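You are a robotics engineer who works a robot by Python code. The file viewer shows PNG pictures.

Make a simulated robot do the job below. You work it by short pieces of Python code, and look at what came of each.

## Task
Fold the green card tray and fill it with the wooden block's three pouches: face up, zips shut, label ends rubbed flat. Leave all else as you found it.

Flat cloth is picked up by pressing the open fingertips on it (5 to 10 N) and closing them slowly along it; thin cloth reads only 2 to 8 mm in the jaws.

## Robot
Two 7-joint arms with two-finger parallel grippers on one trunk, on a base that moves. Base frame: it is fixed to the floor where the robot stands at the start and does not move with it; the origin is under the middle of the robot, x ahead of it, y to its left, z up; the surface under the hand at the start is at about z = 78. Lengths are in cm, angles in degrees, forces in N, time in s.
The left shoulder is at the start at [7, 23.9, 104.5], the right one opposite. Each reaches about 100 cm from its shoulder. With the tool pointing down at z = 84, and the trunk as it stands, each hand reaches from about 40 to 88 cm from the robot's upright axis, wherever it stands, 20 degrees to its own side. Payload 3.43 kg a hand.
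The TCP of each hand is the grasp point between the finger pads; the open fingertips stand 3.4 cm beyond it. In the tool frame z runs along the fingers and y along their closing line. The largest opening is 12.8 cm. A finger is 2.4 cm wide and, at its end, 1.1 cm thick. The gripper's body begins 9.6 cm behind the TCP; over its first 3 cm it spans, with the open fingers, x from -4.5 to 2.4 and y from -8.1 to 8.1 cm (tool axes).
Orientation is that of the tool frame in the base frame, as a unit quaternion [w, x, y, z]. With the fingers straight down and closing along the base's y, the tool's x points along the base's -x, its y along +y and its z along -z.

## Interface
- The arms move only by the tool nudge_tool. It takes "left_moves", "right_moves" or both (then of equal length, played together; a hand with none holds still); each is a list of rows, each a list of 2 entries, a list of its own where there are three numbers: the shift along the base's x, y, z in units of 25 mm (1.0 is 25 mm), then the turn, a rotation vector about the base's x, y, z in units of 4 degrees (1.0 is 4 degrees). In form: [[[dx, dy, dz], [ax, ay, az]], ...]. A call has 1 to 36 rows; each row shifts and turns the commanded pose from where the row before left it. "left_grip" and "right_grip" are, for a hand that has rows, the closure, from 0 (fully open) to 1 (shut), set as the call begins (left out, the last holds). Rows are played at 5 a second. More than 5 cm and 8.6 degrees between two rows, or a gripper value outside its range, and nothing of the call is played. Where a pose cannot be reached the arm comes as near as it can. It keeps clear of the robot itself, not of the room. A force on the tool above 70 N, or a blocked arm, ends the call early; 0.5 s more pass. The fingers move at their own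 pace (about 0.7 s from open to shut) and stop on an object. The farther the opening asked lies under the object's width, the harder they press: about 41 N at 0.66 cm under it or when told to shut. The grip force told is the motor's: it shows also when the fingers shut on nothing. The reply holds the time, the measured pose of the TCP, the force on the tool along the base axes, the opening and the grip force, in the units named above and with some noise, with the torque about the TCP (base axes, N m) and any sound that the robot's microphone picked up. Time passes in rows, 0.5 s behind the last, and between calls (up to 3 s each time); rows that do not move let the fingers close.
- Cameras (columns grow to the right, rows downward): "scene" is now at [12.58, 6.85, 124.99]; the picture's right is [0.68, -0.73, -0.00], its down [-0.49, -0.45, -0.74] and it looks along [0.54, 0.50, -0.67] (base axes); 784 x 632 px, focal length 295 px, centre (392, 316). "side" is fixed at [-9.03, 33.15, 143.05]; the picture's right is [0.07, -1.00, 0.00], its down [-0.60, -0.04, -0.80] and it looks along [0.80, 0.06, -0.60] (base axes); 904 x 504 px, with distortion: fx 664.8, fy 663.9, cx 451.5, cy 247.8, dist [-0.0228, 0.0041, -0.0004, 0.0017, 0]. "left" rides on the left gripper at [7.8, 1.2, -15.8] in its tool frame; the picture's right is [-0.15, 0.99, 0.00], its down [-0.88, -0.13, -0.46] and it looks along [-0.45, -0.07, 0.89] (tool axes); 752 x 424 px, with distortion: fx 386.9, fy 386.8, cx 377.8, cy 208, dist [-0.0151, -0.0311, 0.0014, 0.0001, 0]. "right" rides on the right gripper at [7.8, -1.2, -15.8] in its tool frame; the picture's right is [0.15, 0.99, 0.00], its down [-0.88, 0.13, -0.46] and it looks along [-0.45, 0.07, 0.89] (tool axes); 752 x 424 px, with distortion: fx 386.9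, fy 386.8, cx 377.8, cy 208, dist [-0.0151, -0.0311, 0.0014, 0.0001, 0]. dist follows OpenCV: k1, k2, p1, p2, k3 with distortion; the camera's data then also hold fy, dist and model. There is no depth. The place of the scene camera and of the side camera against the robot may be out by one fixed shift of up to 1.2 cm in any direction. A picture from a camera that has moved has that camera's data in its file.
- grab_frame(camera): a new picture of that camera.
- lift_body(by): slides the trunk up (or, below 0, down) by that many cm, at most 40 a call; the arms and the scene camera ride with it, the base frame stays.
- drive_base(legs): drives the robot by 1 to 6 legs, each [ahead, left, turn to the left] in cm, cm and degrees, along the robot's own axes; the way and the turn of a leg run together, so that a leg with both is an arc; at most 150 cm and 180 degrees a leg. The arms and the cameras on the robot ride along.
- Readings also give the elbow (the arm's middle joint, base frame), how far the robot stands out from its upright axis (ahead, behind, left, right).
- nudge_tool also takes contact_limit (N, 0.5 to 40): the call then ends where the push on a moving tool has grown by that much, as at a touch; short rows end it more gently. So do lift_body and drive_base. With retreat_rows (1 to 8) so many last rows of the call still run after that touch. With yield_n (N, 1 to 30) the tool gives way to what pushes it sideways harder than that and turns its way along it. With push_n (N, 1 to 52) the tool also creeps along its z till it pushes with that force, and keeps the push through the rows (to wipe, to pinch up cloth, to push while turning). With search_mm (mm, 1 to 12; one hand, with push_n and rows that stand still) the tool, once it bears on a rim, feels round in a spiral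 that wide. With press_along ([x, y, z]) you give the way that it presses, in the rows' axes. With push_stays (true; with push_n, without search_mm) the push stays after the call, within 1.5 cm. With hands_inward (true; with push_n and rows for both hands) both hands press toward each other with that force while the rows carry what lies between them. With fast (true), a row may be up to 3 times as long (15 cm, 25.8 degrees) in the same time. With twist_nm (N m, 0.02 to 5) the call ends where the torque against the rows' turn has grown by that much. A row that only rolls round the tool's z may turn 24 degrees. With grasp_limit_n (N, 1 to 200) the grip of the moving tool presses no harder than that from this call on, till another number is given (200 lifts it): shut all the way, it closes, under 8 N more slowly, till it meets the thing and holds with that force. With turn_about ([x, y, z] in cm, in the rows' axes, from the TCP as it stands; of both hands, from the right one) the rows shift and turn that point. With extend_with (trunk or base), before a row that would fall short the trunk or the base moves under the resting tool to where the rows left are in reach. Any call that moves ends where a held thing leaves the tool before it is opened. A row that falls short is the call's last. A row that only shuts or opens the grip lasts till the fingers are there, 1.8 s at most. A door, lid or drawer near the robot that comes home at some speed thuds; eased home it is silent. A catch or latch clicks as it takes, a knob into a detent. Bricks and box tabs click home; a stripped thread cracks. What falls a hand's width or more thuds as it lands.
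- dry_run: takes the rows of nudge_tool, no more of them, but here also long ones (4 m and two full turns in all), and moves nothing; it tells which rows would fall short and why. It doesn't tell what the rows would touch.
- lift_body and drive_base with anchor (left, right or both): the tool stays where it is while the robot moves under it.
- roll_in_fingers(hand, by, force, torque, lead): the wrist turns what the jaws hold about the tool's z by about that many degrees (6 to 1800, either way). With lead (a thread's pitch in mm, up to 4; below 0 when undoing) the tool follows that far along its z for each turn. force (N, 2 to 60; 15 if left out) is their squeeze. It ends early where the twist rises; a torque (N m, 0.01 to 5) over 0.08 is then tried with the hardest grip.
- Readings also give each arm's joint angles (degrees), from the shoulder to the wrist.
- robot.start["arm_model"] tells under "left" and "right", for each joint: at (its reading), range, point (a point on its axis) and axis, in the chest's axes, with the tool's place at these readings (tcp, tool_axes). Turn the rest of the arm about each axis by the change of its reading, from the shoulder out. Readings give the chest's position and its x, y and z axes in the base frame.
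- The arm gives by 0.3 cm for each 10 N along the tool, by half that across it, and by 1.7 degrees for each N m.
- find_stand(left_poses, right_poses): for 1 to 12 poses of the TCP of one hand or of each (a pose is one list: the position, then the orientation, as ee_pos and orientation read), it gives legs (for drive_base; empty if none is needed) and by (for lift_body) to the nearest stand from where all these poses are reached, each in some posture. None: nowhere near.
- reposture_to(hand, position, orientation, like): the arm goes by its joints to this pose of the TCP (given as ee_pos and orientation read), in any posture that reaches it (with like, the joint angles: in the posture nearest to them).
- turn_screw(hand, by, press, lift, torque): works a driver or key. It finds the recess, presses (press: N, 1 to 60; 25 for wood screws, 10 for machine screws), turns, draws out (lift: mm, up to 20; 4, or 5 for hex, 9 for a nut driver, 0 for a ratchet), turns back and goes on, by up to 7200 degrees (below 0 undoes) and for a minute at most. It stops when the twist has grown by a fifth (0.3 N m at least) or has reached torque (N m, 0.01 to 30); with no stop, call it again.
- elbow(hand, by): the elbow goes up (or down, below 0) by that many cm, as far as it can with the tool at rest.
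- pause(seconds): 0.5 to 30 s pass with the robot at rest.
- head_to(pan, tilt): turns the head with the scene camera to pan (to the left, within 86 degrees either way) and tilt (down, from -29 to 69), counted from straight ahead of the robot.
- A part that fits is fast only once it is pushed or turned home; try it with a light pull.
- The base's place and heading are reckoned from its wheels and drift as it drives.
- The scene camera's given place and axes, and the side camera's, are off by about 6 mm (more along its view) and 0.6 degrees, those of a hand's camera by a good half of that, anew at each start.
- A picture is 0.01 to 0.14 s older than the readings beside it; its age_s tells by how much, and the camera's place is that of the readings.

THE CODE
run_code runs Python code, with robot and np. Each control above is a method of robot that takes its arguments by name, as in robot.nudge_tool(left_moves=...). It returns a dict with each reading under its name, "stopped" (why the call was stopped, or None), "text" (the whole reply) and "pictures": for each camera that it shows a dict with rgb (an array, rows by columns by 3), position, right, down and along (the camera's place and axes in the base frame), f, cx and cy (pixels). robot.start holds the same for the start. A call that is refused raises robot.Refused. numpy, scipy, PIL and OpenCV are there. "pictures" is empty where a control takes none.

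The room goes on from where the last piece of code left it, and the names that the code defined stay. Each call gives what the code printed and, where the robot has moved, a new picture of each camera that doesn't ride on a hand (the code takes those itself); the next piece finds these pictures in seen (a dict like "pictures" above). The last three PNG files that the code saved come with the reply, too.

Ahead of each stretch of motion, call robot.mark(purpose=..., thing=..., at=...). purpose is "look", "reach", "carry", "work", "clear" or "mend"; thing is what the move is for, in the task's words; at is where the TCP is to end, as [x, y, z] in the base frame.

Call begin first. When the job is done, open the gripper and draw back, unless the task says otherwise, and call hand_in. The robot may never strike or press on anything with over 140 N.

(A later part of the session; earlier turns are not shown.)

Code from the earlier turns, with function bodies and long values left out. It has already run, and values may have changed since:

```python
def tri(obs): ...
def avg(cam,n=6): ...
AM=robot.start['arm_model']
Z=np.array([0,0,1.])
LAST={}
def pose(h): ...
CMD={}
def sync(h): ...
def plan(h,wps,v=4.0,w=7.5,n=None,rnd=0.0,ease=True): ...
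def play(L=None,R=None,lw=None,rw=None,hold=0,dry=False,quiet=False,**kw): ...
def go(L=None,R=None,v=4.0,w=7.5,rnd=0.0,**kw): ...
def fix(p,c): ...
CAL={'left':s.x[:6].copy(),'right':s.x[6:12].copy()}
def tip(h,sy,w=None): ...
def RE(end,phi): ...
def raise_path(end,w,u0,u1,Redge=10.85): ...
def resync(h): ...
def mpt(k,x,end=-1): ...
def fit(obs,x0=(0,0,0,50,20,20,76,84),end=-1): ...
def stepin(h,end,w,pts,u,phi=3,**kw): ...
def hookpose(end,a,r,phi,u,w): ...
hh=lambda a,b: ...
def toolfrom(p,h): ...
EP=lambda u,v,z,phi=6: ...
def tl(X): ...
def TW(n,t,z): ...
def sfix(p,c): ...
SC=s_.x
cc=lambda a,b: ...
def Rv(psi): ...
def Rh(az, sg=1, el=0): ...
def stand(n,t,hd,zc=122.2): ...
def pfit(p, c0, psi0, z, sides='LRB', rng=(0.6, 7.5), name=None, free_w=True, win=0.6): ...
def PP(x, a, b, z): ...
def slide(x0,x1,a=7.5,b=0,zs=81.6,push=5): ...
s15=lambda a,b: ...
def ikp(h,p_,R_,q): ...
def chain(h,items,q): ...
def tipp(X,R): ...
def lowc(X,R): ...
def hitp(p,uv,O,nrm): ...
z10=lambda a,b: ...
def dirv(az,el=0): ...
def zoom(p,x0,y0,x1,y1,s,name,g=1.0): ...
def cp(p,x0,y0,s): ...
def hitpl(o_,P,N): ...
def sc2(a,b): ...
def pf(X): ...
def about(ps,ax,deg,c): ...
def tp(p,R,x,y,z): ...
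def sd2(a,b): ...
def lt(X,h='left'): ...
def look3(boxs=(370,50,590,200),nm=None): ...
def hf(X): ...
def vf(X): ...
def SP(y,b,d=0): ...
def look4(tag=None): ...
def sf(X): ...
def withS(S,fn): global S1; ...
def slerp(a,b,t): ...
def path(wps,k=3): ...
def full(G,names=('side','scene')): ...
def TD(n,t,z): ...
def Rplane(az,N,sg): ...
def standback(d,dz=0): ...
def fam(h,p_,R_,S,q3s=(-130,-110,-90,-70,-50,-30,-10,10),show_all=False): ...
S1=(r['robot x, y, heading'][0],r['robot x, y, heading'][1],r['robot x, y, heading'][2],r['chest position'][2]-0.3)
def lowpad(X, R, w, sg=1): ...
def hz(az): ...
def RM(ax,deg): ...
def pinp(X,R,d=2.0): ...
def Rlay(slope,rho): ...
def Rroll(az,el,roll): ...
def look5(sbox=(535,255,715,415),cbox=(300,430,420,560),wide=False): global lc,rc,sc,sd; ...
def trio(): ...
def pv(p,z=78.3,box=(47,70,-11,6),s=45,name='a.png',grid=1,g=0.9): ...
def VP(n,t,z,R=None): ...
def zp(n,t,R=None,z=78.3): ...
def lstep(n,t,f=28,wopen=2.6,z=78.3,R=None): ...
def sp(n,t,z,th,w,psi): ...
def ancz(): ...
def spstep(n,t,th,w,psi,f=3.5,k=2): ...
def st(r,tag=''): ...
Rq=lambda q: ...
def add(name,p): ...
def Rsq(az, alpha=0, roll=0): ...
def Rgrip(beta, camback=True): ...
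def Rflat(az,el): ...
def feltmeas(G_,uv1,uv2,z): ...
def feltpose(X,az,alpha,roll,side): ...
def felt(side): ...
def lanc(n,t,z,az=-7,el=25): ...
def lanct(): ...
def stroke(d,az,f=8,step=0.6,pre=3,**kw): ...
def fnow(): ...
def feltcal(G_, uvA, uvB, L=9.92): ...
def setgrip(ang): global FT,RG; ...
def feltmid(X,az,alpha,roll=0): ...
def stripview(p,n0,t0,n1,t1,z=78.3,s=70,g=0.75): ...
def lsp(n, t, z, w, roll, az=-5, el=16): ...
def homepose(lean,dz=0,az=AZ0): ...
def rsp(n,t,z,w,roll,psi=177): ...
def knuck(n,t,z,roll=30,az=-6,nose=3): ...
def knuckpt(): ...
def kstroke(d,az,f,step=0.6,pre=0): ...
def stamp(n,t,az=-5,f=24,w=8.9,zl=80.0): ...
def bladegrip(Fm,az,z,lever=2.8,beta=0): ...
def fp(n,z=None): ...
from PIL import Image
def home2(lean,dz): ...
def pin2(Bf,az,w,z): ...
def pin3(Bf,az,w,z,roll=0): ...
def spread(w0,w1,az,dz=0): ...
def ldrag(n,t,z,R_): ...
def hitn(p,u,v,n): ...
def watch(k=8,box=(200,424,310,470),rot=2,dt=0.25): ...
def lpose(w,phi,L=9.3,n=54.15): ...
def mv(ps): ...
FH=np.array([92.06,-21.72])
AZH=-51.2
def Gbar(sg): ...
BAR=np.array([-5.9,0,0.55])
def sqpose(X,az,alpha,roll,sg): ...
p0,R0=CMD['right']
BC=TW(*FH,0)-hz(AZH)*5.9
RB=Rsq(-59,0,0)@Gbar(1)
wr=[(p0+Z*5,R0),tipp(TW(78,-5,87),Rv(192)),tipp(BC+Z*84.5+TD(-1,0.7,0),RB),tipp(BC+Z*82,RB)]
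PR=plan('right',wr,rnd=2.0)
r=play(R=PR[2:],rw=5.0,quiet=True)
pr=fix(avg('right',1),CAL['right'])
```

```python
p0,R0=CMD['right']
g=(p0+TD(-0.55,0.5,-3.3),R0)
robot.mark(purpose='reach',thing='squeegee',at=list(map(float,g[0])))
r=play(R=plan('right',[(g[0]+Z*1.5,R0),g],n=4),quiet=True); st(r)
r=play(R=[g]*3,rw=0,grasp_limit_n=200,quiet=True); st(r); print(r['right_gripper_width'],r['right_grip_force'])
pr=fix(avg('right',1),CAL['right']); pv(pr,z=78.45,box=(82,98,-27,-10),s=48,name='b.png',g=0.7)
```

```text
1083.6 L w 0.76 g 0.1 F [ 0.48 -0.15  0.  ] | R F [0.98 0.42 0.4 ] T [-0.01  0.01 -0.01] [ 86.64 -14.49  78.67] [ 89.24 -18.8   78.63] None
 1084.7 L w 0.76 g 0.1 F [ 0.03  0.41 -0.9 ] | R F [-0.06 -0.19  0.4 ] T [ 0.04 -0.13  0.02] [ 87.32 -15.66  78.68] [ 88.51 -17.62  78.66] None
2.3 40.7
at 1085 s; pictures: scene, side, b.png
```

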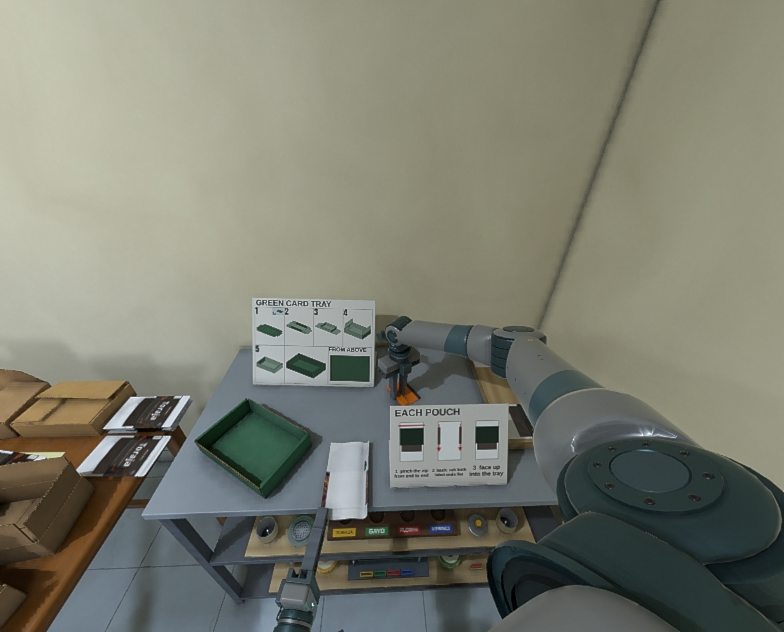

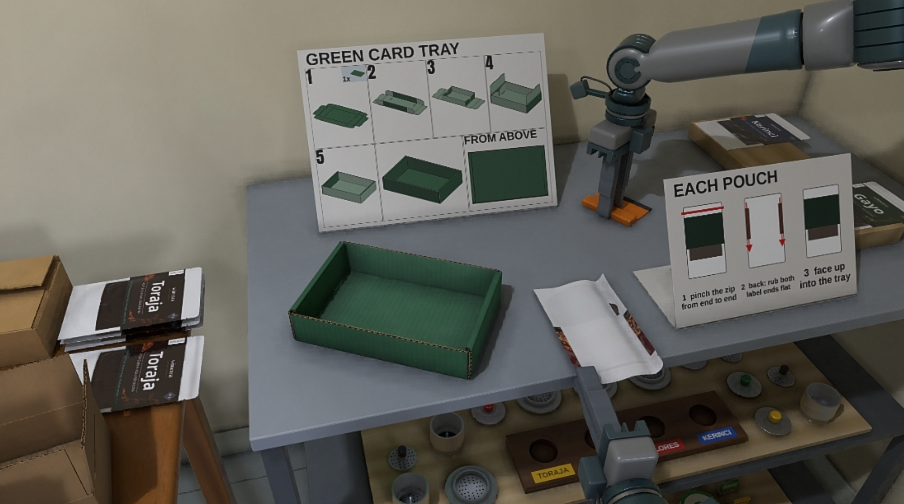

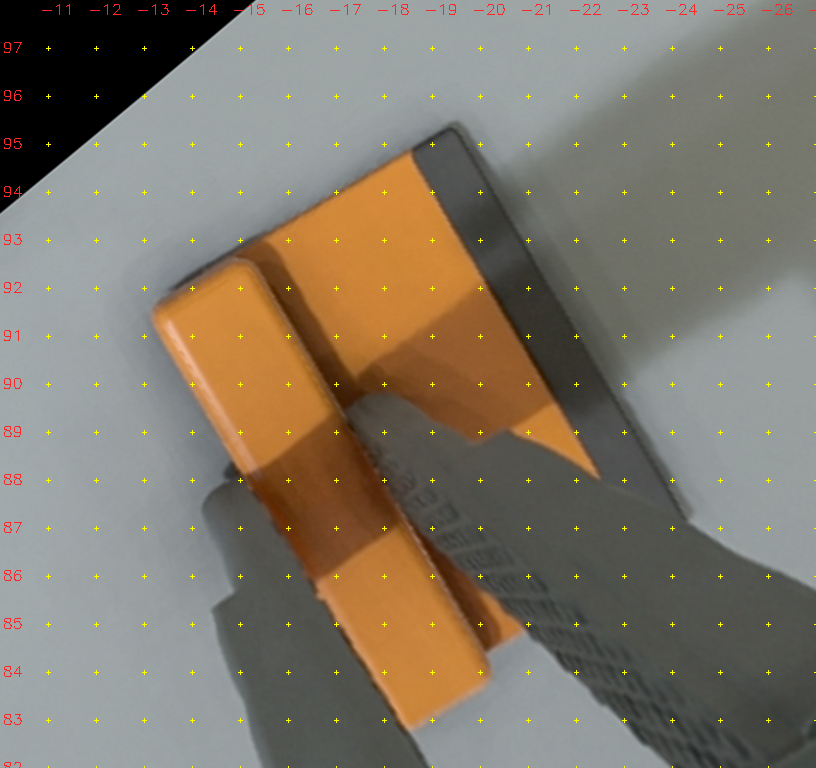

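```python
BAR=np.array([-6.25,0,0.65]); sync('right'); sync('left'); p0,R0=CMD['right']
def sqfelt(): 
    p_,R_=pose('right'); Rs=R_@Gbar(1).T; o=p_+R_[:,2]*3.4-Rs@BAR; return tl(o+Rs[:,1]*-4.95),tl(o),tl(o+Rs[:,1]*4.95)
def sqtip(n,t,z,az,alpha=0): return tipp(TW(n,t,z),Rsq(az,alpha,0)@Gbar(1))
SB=sqpose(TW(54.8,2.95,80.4),180,8,1.0,1)
wr=[(p0+Z*4,R0),sqtip(81,-7,86,-85),sqtip(70,0,86,-140,4),(SB[0]+TD(1.5,0,2),SB[1]),SB]
PR=plan('right',wr,w=8.2,rnd=2.0); play(R=PR,dry=True); print(len(PR))
pL,RL=CMD['left']; La=(pL+TD(-1.05,0,-0.15),RL)
robot.mark(purpose='carry',thing='squeegee, to the label end',at=list(map(float,SB[0])))
r=play(R=PR,L=[CMD['left']]*(len(PR)-3)+plan('left',[La],n=3),quiet=True); st(r); print(sqfelt(),tl(tip('left',0)),r['right_joint angles'])
pr=fix(avg('right',1),CAL['right']); pv(pr,z=78.3,box=(48,72,-13,10),s=40,name='b.png',g=0.7)
```

```text
every row is in reach
18
 1093.0 L w 0.76 g 0.1 F [-0.75 -0.39 -0.1 ] | R F [-0.53 -0.35 -0.3 ] T [ 0.02 -0.01 -0.01] [61.95  2.93 82.2 ] [59.67  2.91 81.89] None
(array([54.68,  7.81, 80.46]), array([54.7 ,  2.86, 80.56]), array([54.73, -2.09, 80.67])) [52.74  3.15 78.37] [42.7, 33.6, -66.1, 108.2, 44.5, -97.9, 7.8]
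at 1093 s; pictures: scene, side, b.png
```

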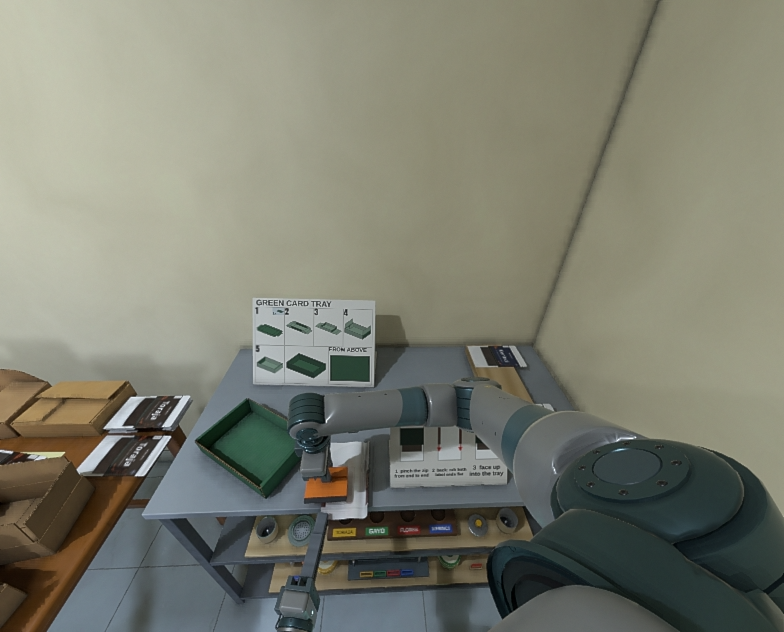

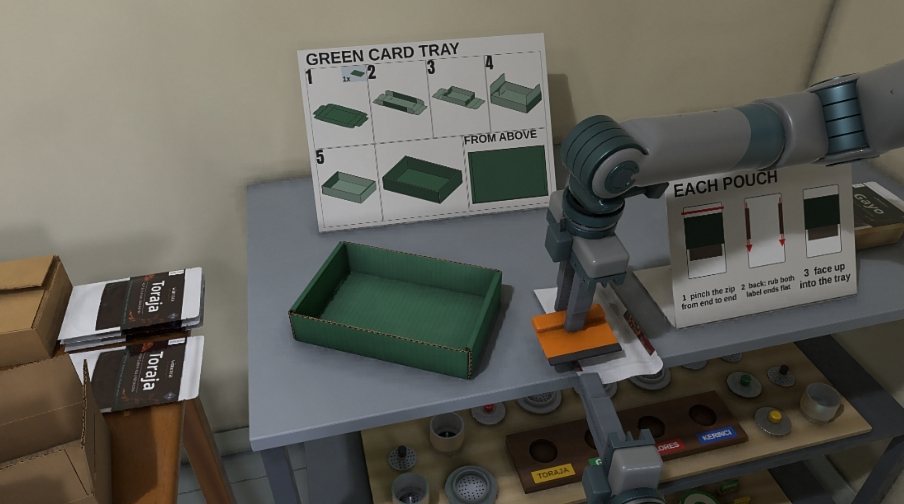

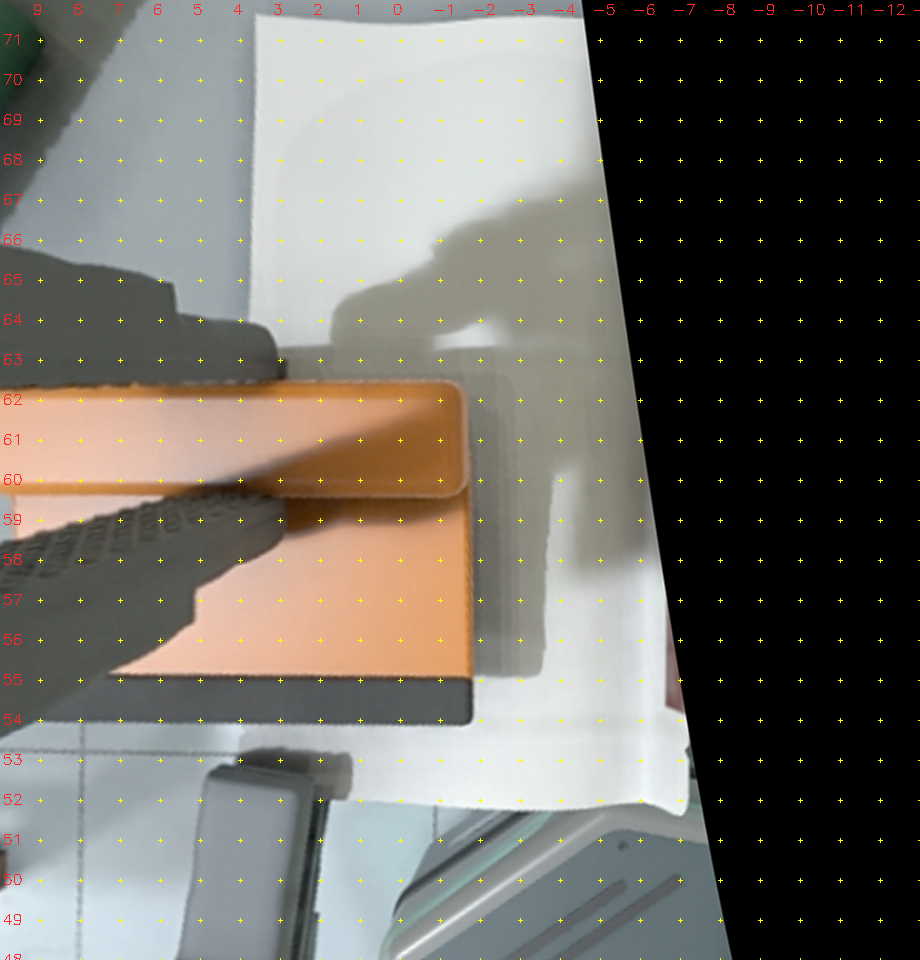

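```python
robot.mark(purpose='work',thing='label end, rub it flat',at=list(map(float,SB[0]+TD(10,0,-2))))
r=play(L=[La]*2,lw=0,grasp_limit_n=10,quiet=True); st(r)
Lb=(La[0]+TD(1.05,0,0),La[1]); S0=(SB[0]+TD(0.2,0,-1.85),SB[1])
r=play(L=plan('left',[Lb],n=3),R=[SB,(SB[0]+TD(0.2,0,-0.8),SB[1]),S0],quiet=True); st(r); print(sqfelt(),tl(tip('left',0)))
ps=[S0]*4+[(S0[0]+hz(-0.7)*10.2*(i+1)/14,S0[1]) for i in range(14)]
r=play(R=ps,push_n=12,press_along=[0,0,-1],quiet=True); st(r); print(sqfelt(),tl(tip('left',0)))
pr=fix(avg('right',1),CAL['right']); pv(pr,z=78.3,box=(48,74,-10,10),s=40,name='b.png',g=0.7)
```

```text
1094.6 L w 0.21 g 11.4 F [-0.53 -0.67  0.2 ] | R F [-0.03  0.22  0.1 ] T [-0.02  0.01  0.02] [61.97  2.94 82.24] [59.69  2.92 81.93] None
 1096.0 L w 0.21 g 10.9 F [ 0.09  0.29 -1.  ] | R F [ 0.38 -0.12 -1.  ] T [ 0.    0.01 -0.02] [62.14  3.01 80.17] [59.9   3.01 79.85] None
(array([54.94,  7.97, 78.44]), array([54.92,  3.02, 78.49]), array([54.9 , -1.93, 78.54])) [53.8   3.14 78.17]
 1100.4 L w 0.21 g 11.1 F [ 0.95  0.01 -0.2 ] | R F [-0.16 -0.16 11.6 ] T [0.25 0.57 0.05] [72.26  2.85 79.07] [69.97  2.85 78.8 ] None
(array([64.98,  7.79, 77.52]), array([64.98,  2.84, 77.55]), array([64.98, -2.11, 77.58])) [53.78  3.15 78.19]
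at 1101 s; pictures: scene, side, b.png
```

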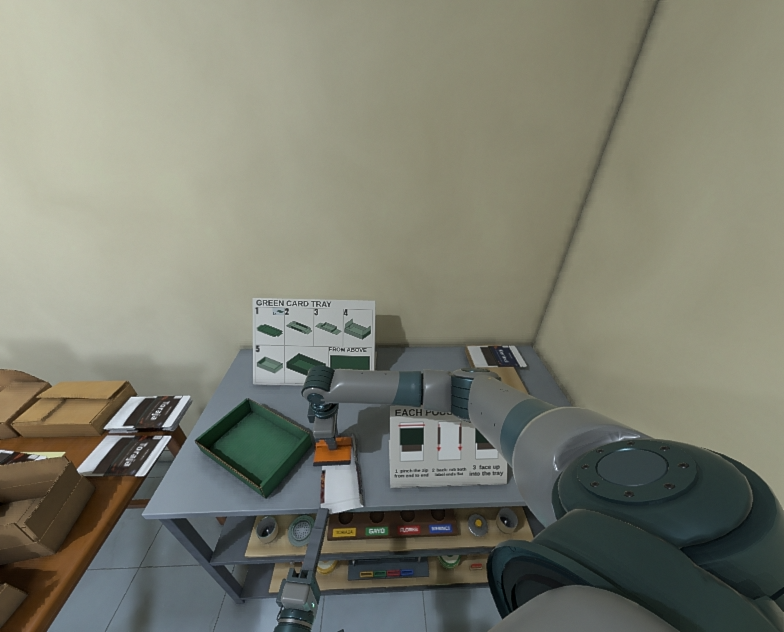

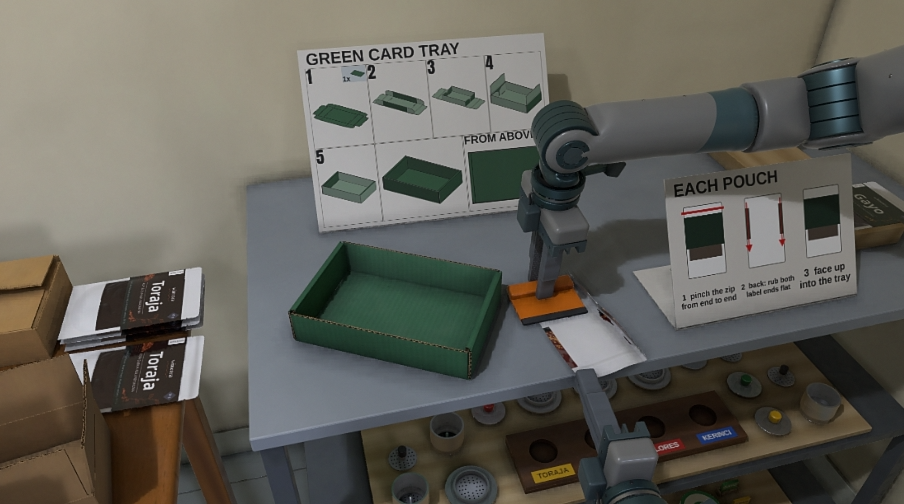

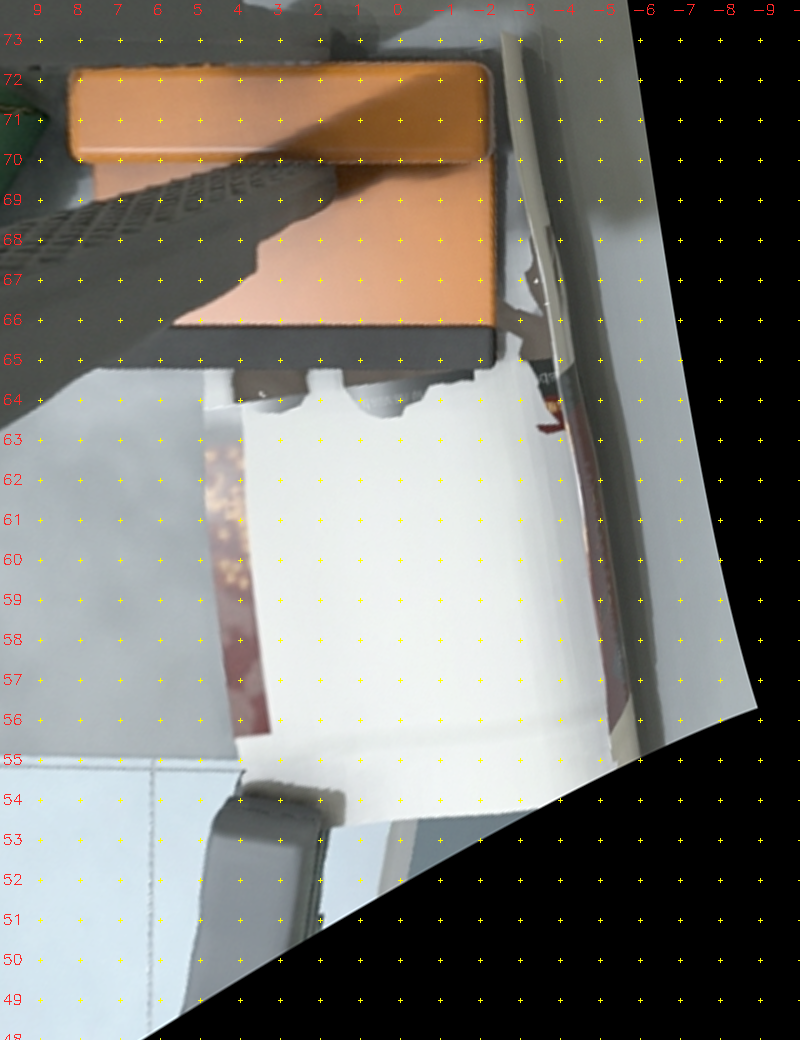

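```python
sc=sfix(seen['scene'],SC); sd=seen['side']
X,e=tri([(sc,389.5,406),(sd,665,179)]); print(tl(X),e)
SE=sqpose(TW(66.3,-5.6,77.5),184,12,-1.0,1); print('camera',tl(SE[0]+SE[1]@np.array([7.8,-1.2,-15.8])))
zoom(sd,560,130,700,230,6,'a.png',0.7)
```

```text
[ 70.43 -13.17  95.18] [0.47, 0.47]
camera [ 70.02 -13.52  98.33]
at 1101 s; pictures: a.png
```

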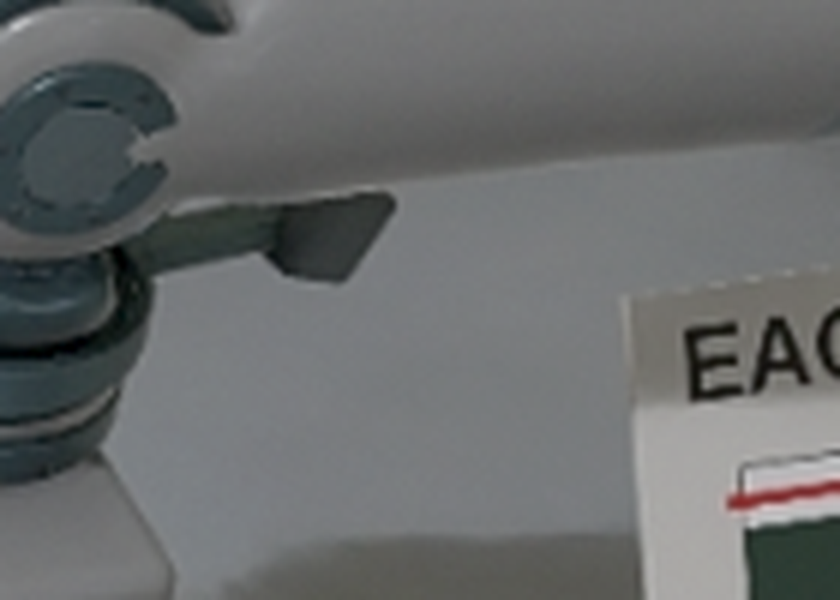

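```python
sync('right'); p0,R0=CMD['right']
Sa=sqpose(TW(55.35,0.9,78.35),184,12,-1.0,1); Sb=sqpose(TW(55.85,-6.3,77.85),184,12,-1.0,1)
robot.mark(purpose='reach',thing='label end, rub it flat',at=list(map(float,Sb[0])))
r=go(R=[(p0+Z*2.8+TD(0,0.3,0),R0),(Sa[0]+TD(0.6,0.8,2.6),Sa[1]),(Sa[0]+Z*0.3,Sa[1])],v=3,rnd=1.0,quiet=True); st(r); print(sqfelt())
robot.mark(purpose='work',thing='label end, rub it flat',at=list(map(float,Sb[0]+hz(4)*10.3)))
CMD['right']=(Sa[0]+Z*0.3,Sa[1])
Sb2=(Sb[0]+Z*0.8,Sb[1])
r=play(R=[CMD['right']]*3+plan('right',[Sb2],n=8),push_n=4,press_along=[0,0,-1],quiet=True); st(r); print(sqfelt())
pl=fix(avg('left',1),CAL['left']); Image.fromarray(np.rot90((255*(pl['rgb'][0:270,290:470]/255.)**0.7).astype(np.uint8),-1)).resize((1080,720),Image.LANCZOS).save('a.png')
pr=fix(avg('right',1),CAL['right']); pv(pr,z=78.3,box=(48,74,-14,8),s=38,name='b.png',g=0.7)
```

```text
1102.9 L w 0.21 g 11.5 F [0.47 0.16 0.6 ] | R F [-0.47 -0.16 -0.5 ] T [ 0.01 -0.    0.  ] [62.71  1.15 80.42] [60.47  1.   79.9 ] None
(array([55.33,  5.63, 78.13]), array([55.67,  0.69, 78.1 ]), array([56.01, -4.25, 78.07]))
 1106.0 L w 0.21 g 11.2 F [-0.95  0.31 -0.3 ] | R F [ 0.39 -1.07  6.4 ] T [-0.14  0.37  0.08] [63.1  -6.05 80.  ] [60.86 -6.21 79.49] None
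(array([55.69, -1.6 , 77.77]), array([56.04, -6.53, 77.73]), array([ 56.39, -11.47,  77.69]))
at 1107 s; pictures: scene, side, a.png, b.png
```

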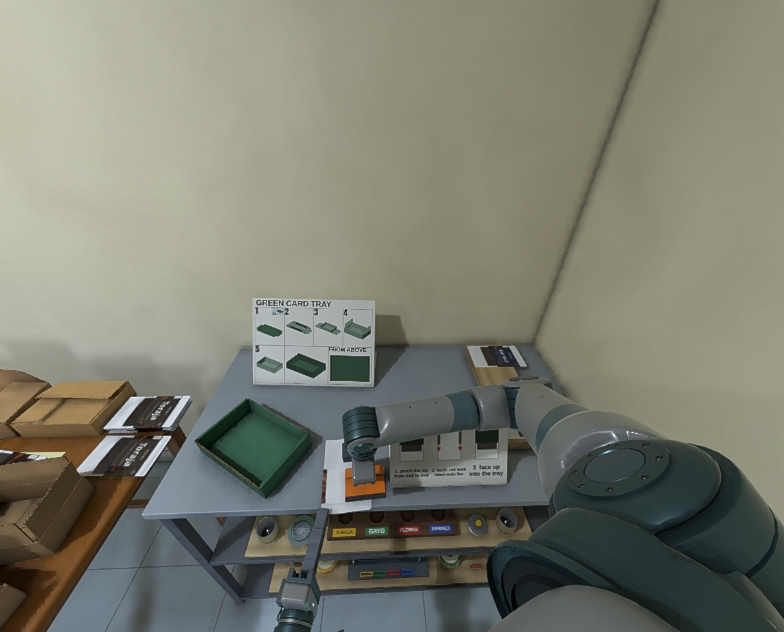

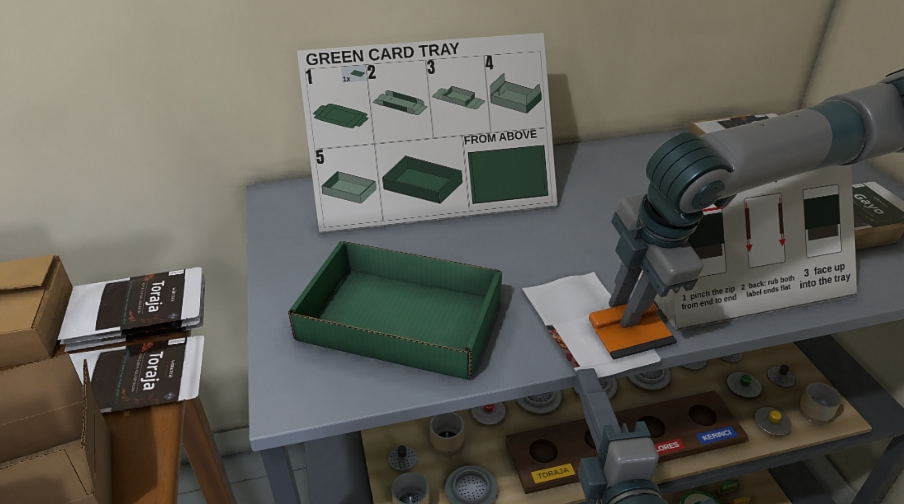

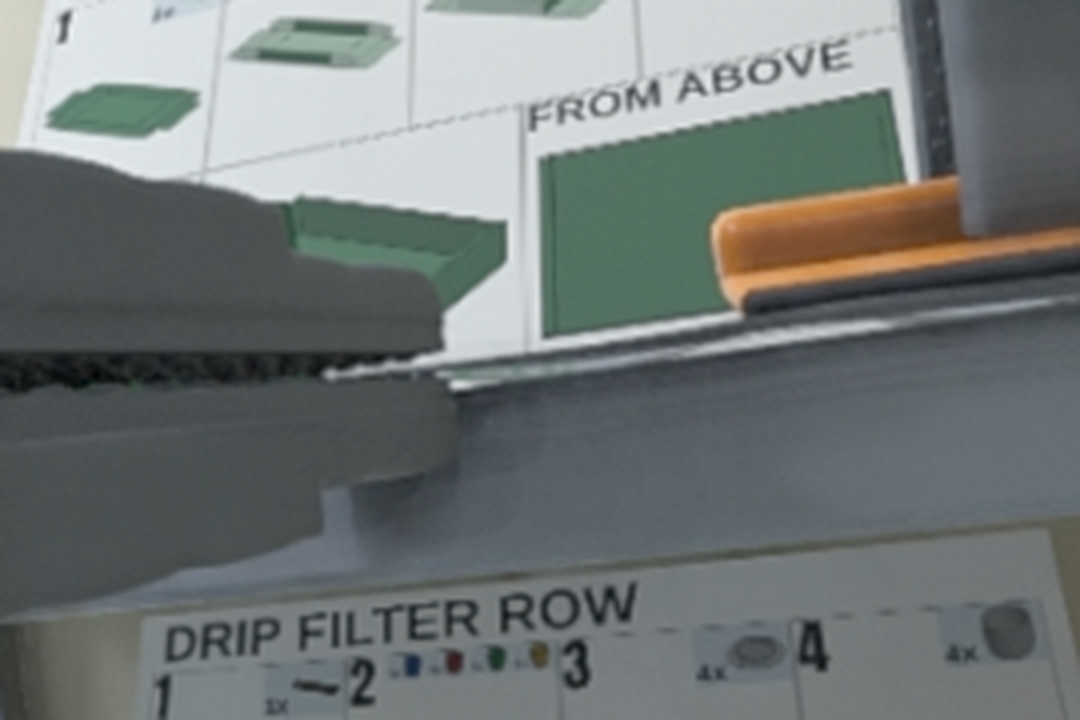

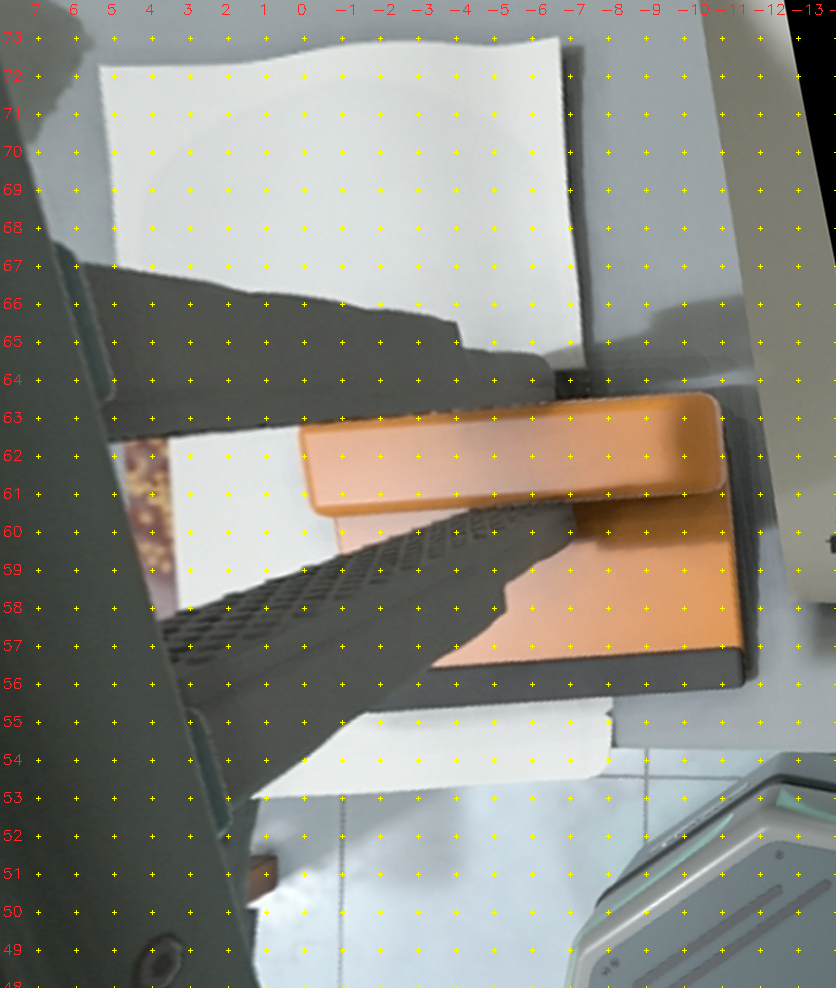

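```python
S0=(CMD['right'][0]+TD(0,-0.35,0),CMD['right'][1])
ps=[S0]*3+[(S0[0]+hz(4.6)*10.0*(i+1)/14,S0[1]) for i in range(14)]
r=play(R=ps,push_n=12,press_along=[0,0,-1],quiet=True); st(r); print(sqfelt(),tl(tip('left',0)))
pr=fix(avg('right',1),CAL['right']); pv(pr,z=78.3,box=(50,74,-12,7),s=42,name='b.png',g=0.7)
```

```text
1114.3 L w 0.17 g 10.9 F [ 0.8  -0.47  1.  ] | R F [-2.37 -0.18 10.5 ] T [0.06 0.65 0.06] [72.8  -5.55 79.67] [70.53 -5.71 79.19] None
(array([65.34, -1.11, 77.57]), array([65.7 , -6.04, 77.5 ]), array([ 66.06, -10.98,  77.44])) [53.79  3.09 78.19]
at 1115 s; pictures: scene, side, b.png
```

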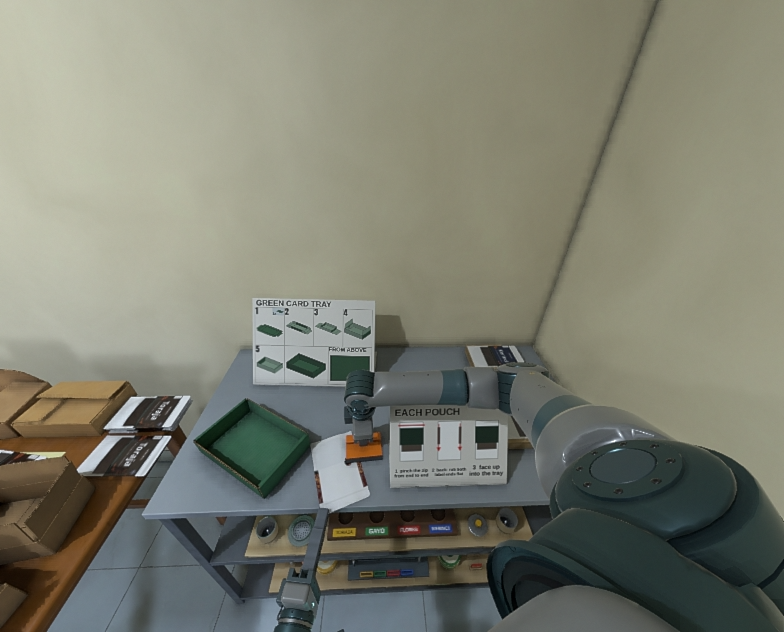

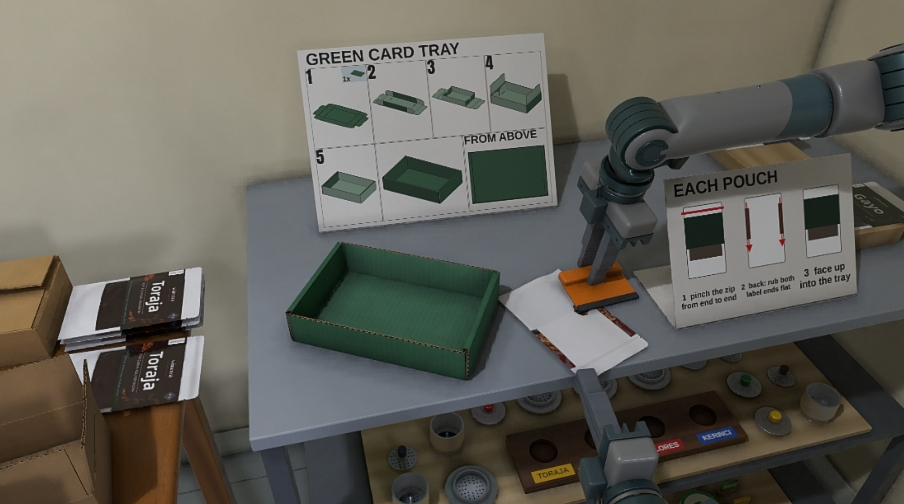

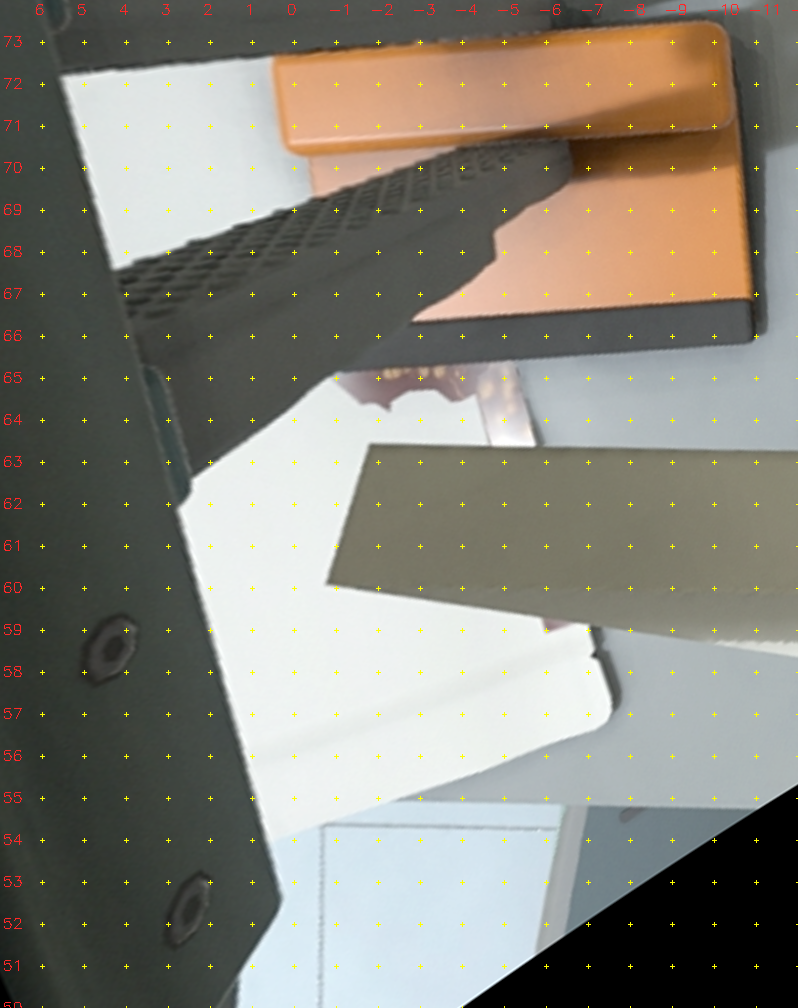

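```python
sync('right'); sync('left'); p0,R0=CMD['right']; pL,RL=CMD['left']
Lt=tip('left',0)
L1=about((pL,RL),Z,-20,Lt); L1=(L1[0]+TD(-1.2,0.3,0.15),L1[1])
Rh1=sqpose(TW(58,-3.5,81.5),180,9,-0.7,1)
robot.mark(purpose='mend',thing='Flores pouch, turn it square again',at=list(map(float,L1[0])))
PL=[CMD['left']]*3+plan('left',[L1],n=6); PR=plan('right',[(p0+Z*3.2,R0),Rh1],n=9,rnd=1.0)
r=play(L=PL,R=PR,lw=0,grasp_limit_n=200,quiet=True); st(r); print(sqfelt(),tl(tip('left',0)),r['right_gripper_width'])
pr=fix(avg('right',1),CAL['right']); pv(pr,z=78.3,box=(48,76,-12,10),s=36,name='b.png',g=0.7)
pv(sfix(avg('scene',1),SC),z=78.3,box=(48,76,-12,10),s=30,name='a.png',g=0.8)
```

```text
1117.7 L w 0.17 g 11.4 F [ 0.13 -0.25  0.4 ] | R F [-0.13  0.25 -0.2 ] T [ 0.01 -0.01 -0.03] [65.65 -3.56 82.92] [63.36 -3.55 82.51] None
(array([58.49,  1.43, 80.97]), array([58.47, -3.52, 80.97]), array([58.44, -8.47, 80.96])) [52.65  3.52 78.34] 2.32
at 1119 s; pictures: scene, side, b.png, a.png
```

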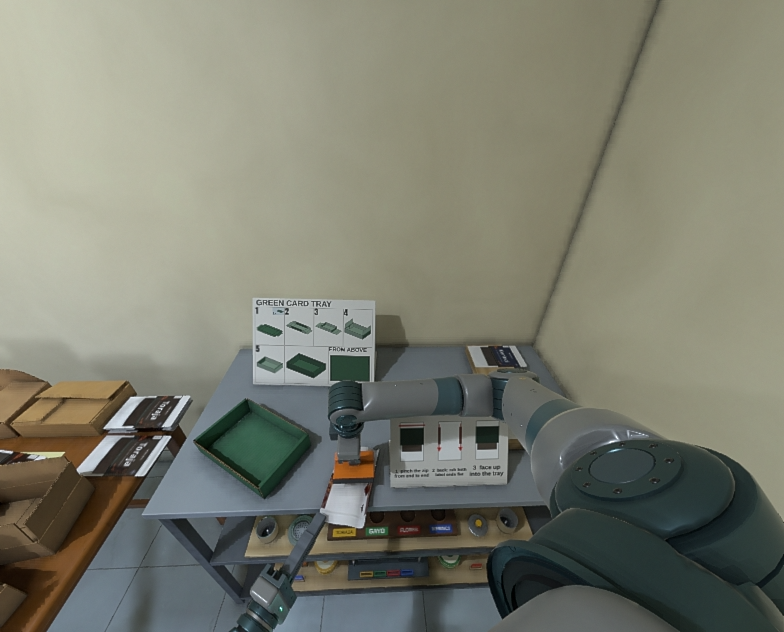

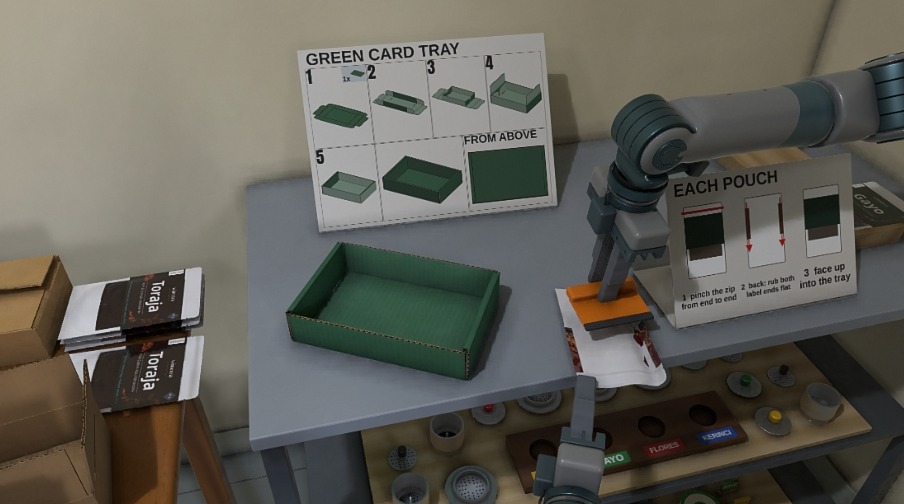

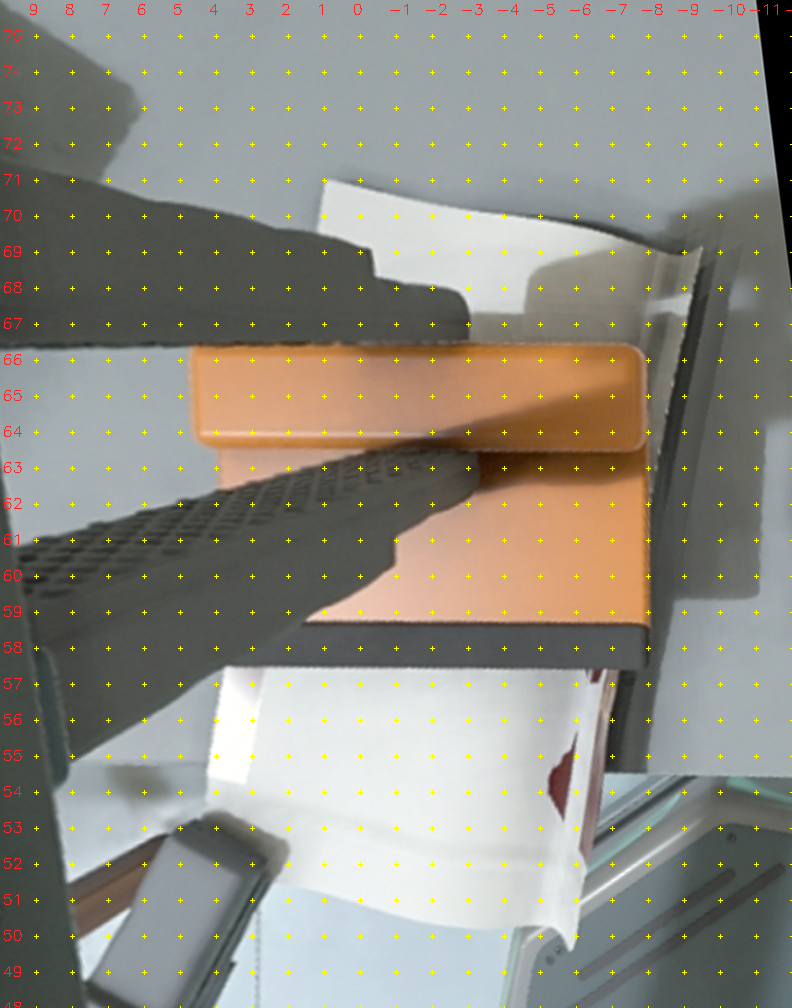

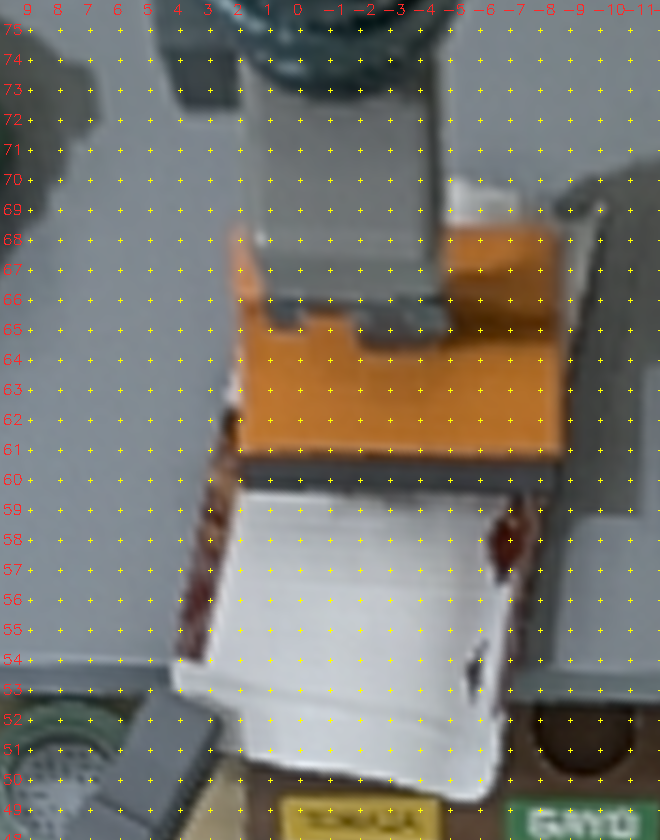

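```python
sync('left'); pL,RL=CMD['left']; Lt=tip('left',0)
L1=about((pL,RL),Z,10,Lt); L1=(L1[0]+TD(0.85,-0.1,0.0),L1[1])
Sa=sqpose(TW(55.3,0.6,78.5),180,9,-0.7,1); Sb=sqpose(TW(55.3,-6.7,78.5),180,9,-0.7,1)
robot.mark(purpose='mend',thing='Flores pouch, iron its side flat',at=list(map(float,Sb[0])))
r=play(L=plan('left',[L1],n=5),R=plan('right',[(Sa[0]+Z*2.2+TD(0.4,0.6,0),Sa[1])],n=5),quiet=True); st(r); print(tl(tip('left',0)))
pr=fix(avg('right',1),CAL['right']); pv(pr,z=78.3,box=(48,76,-12,10),s=30,name='a.png',g=0.7)
r=play(R=plan('right',[Sa],n=3),quiet=True)
r=play(R=[Sa]*3+plan('right',[Sb],n=8),push_n=4,press_along=[0,0,-1],quiet=True); st(r); print(sqfelt())
pr=fix(avg('right',1),CAL['right']); pv(pr,z=78.3,box=(48,74,-14,8),s=38,name='b.png',g=0.7)
```

```text
1121.2 L w 0.17 g 10.9 F [ 1.31 -0.84 -0.2 ] | R F [ 0.16 -0.16 -0.4 ] T [-0.03 -0.01  0.02] [63.13  1.09 82.11] [60.84  1.11 81.7 ] None
[53.5   3.49 78.45]
 1126.0 L w 0.17 g 10.9 F [-0.16  0.16  0.4 ] | R F [-0.39  1.39  6.4 ] T [-0.09  0.31 -0.02] [62.74 -6.71 79.33] [60.45 -6.69 78.93] None
(array([55.58, -1.7 , 77.44]), array([55.55, -6.65, 77.42]), array([ 55.51, -11.6 ,  77.39]))
at 1127 s; pictures: scene, side, a.png, b.png
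```

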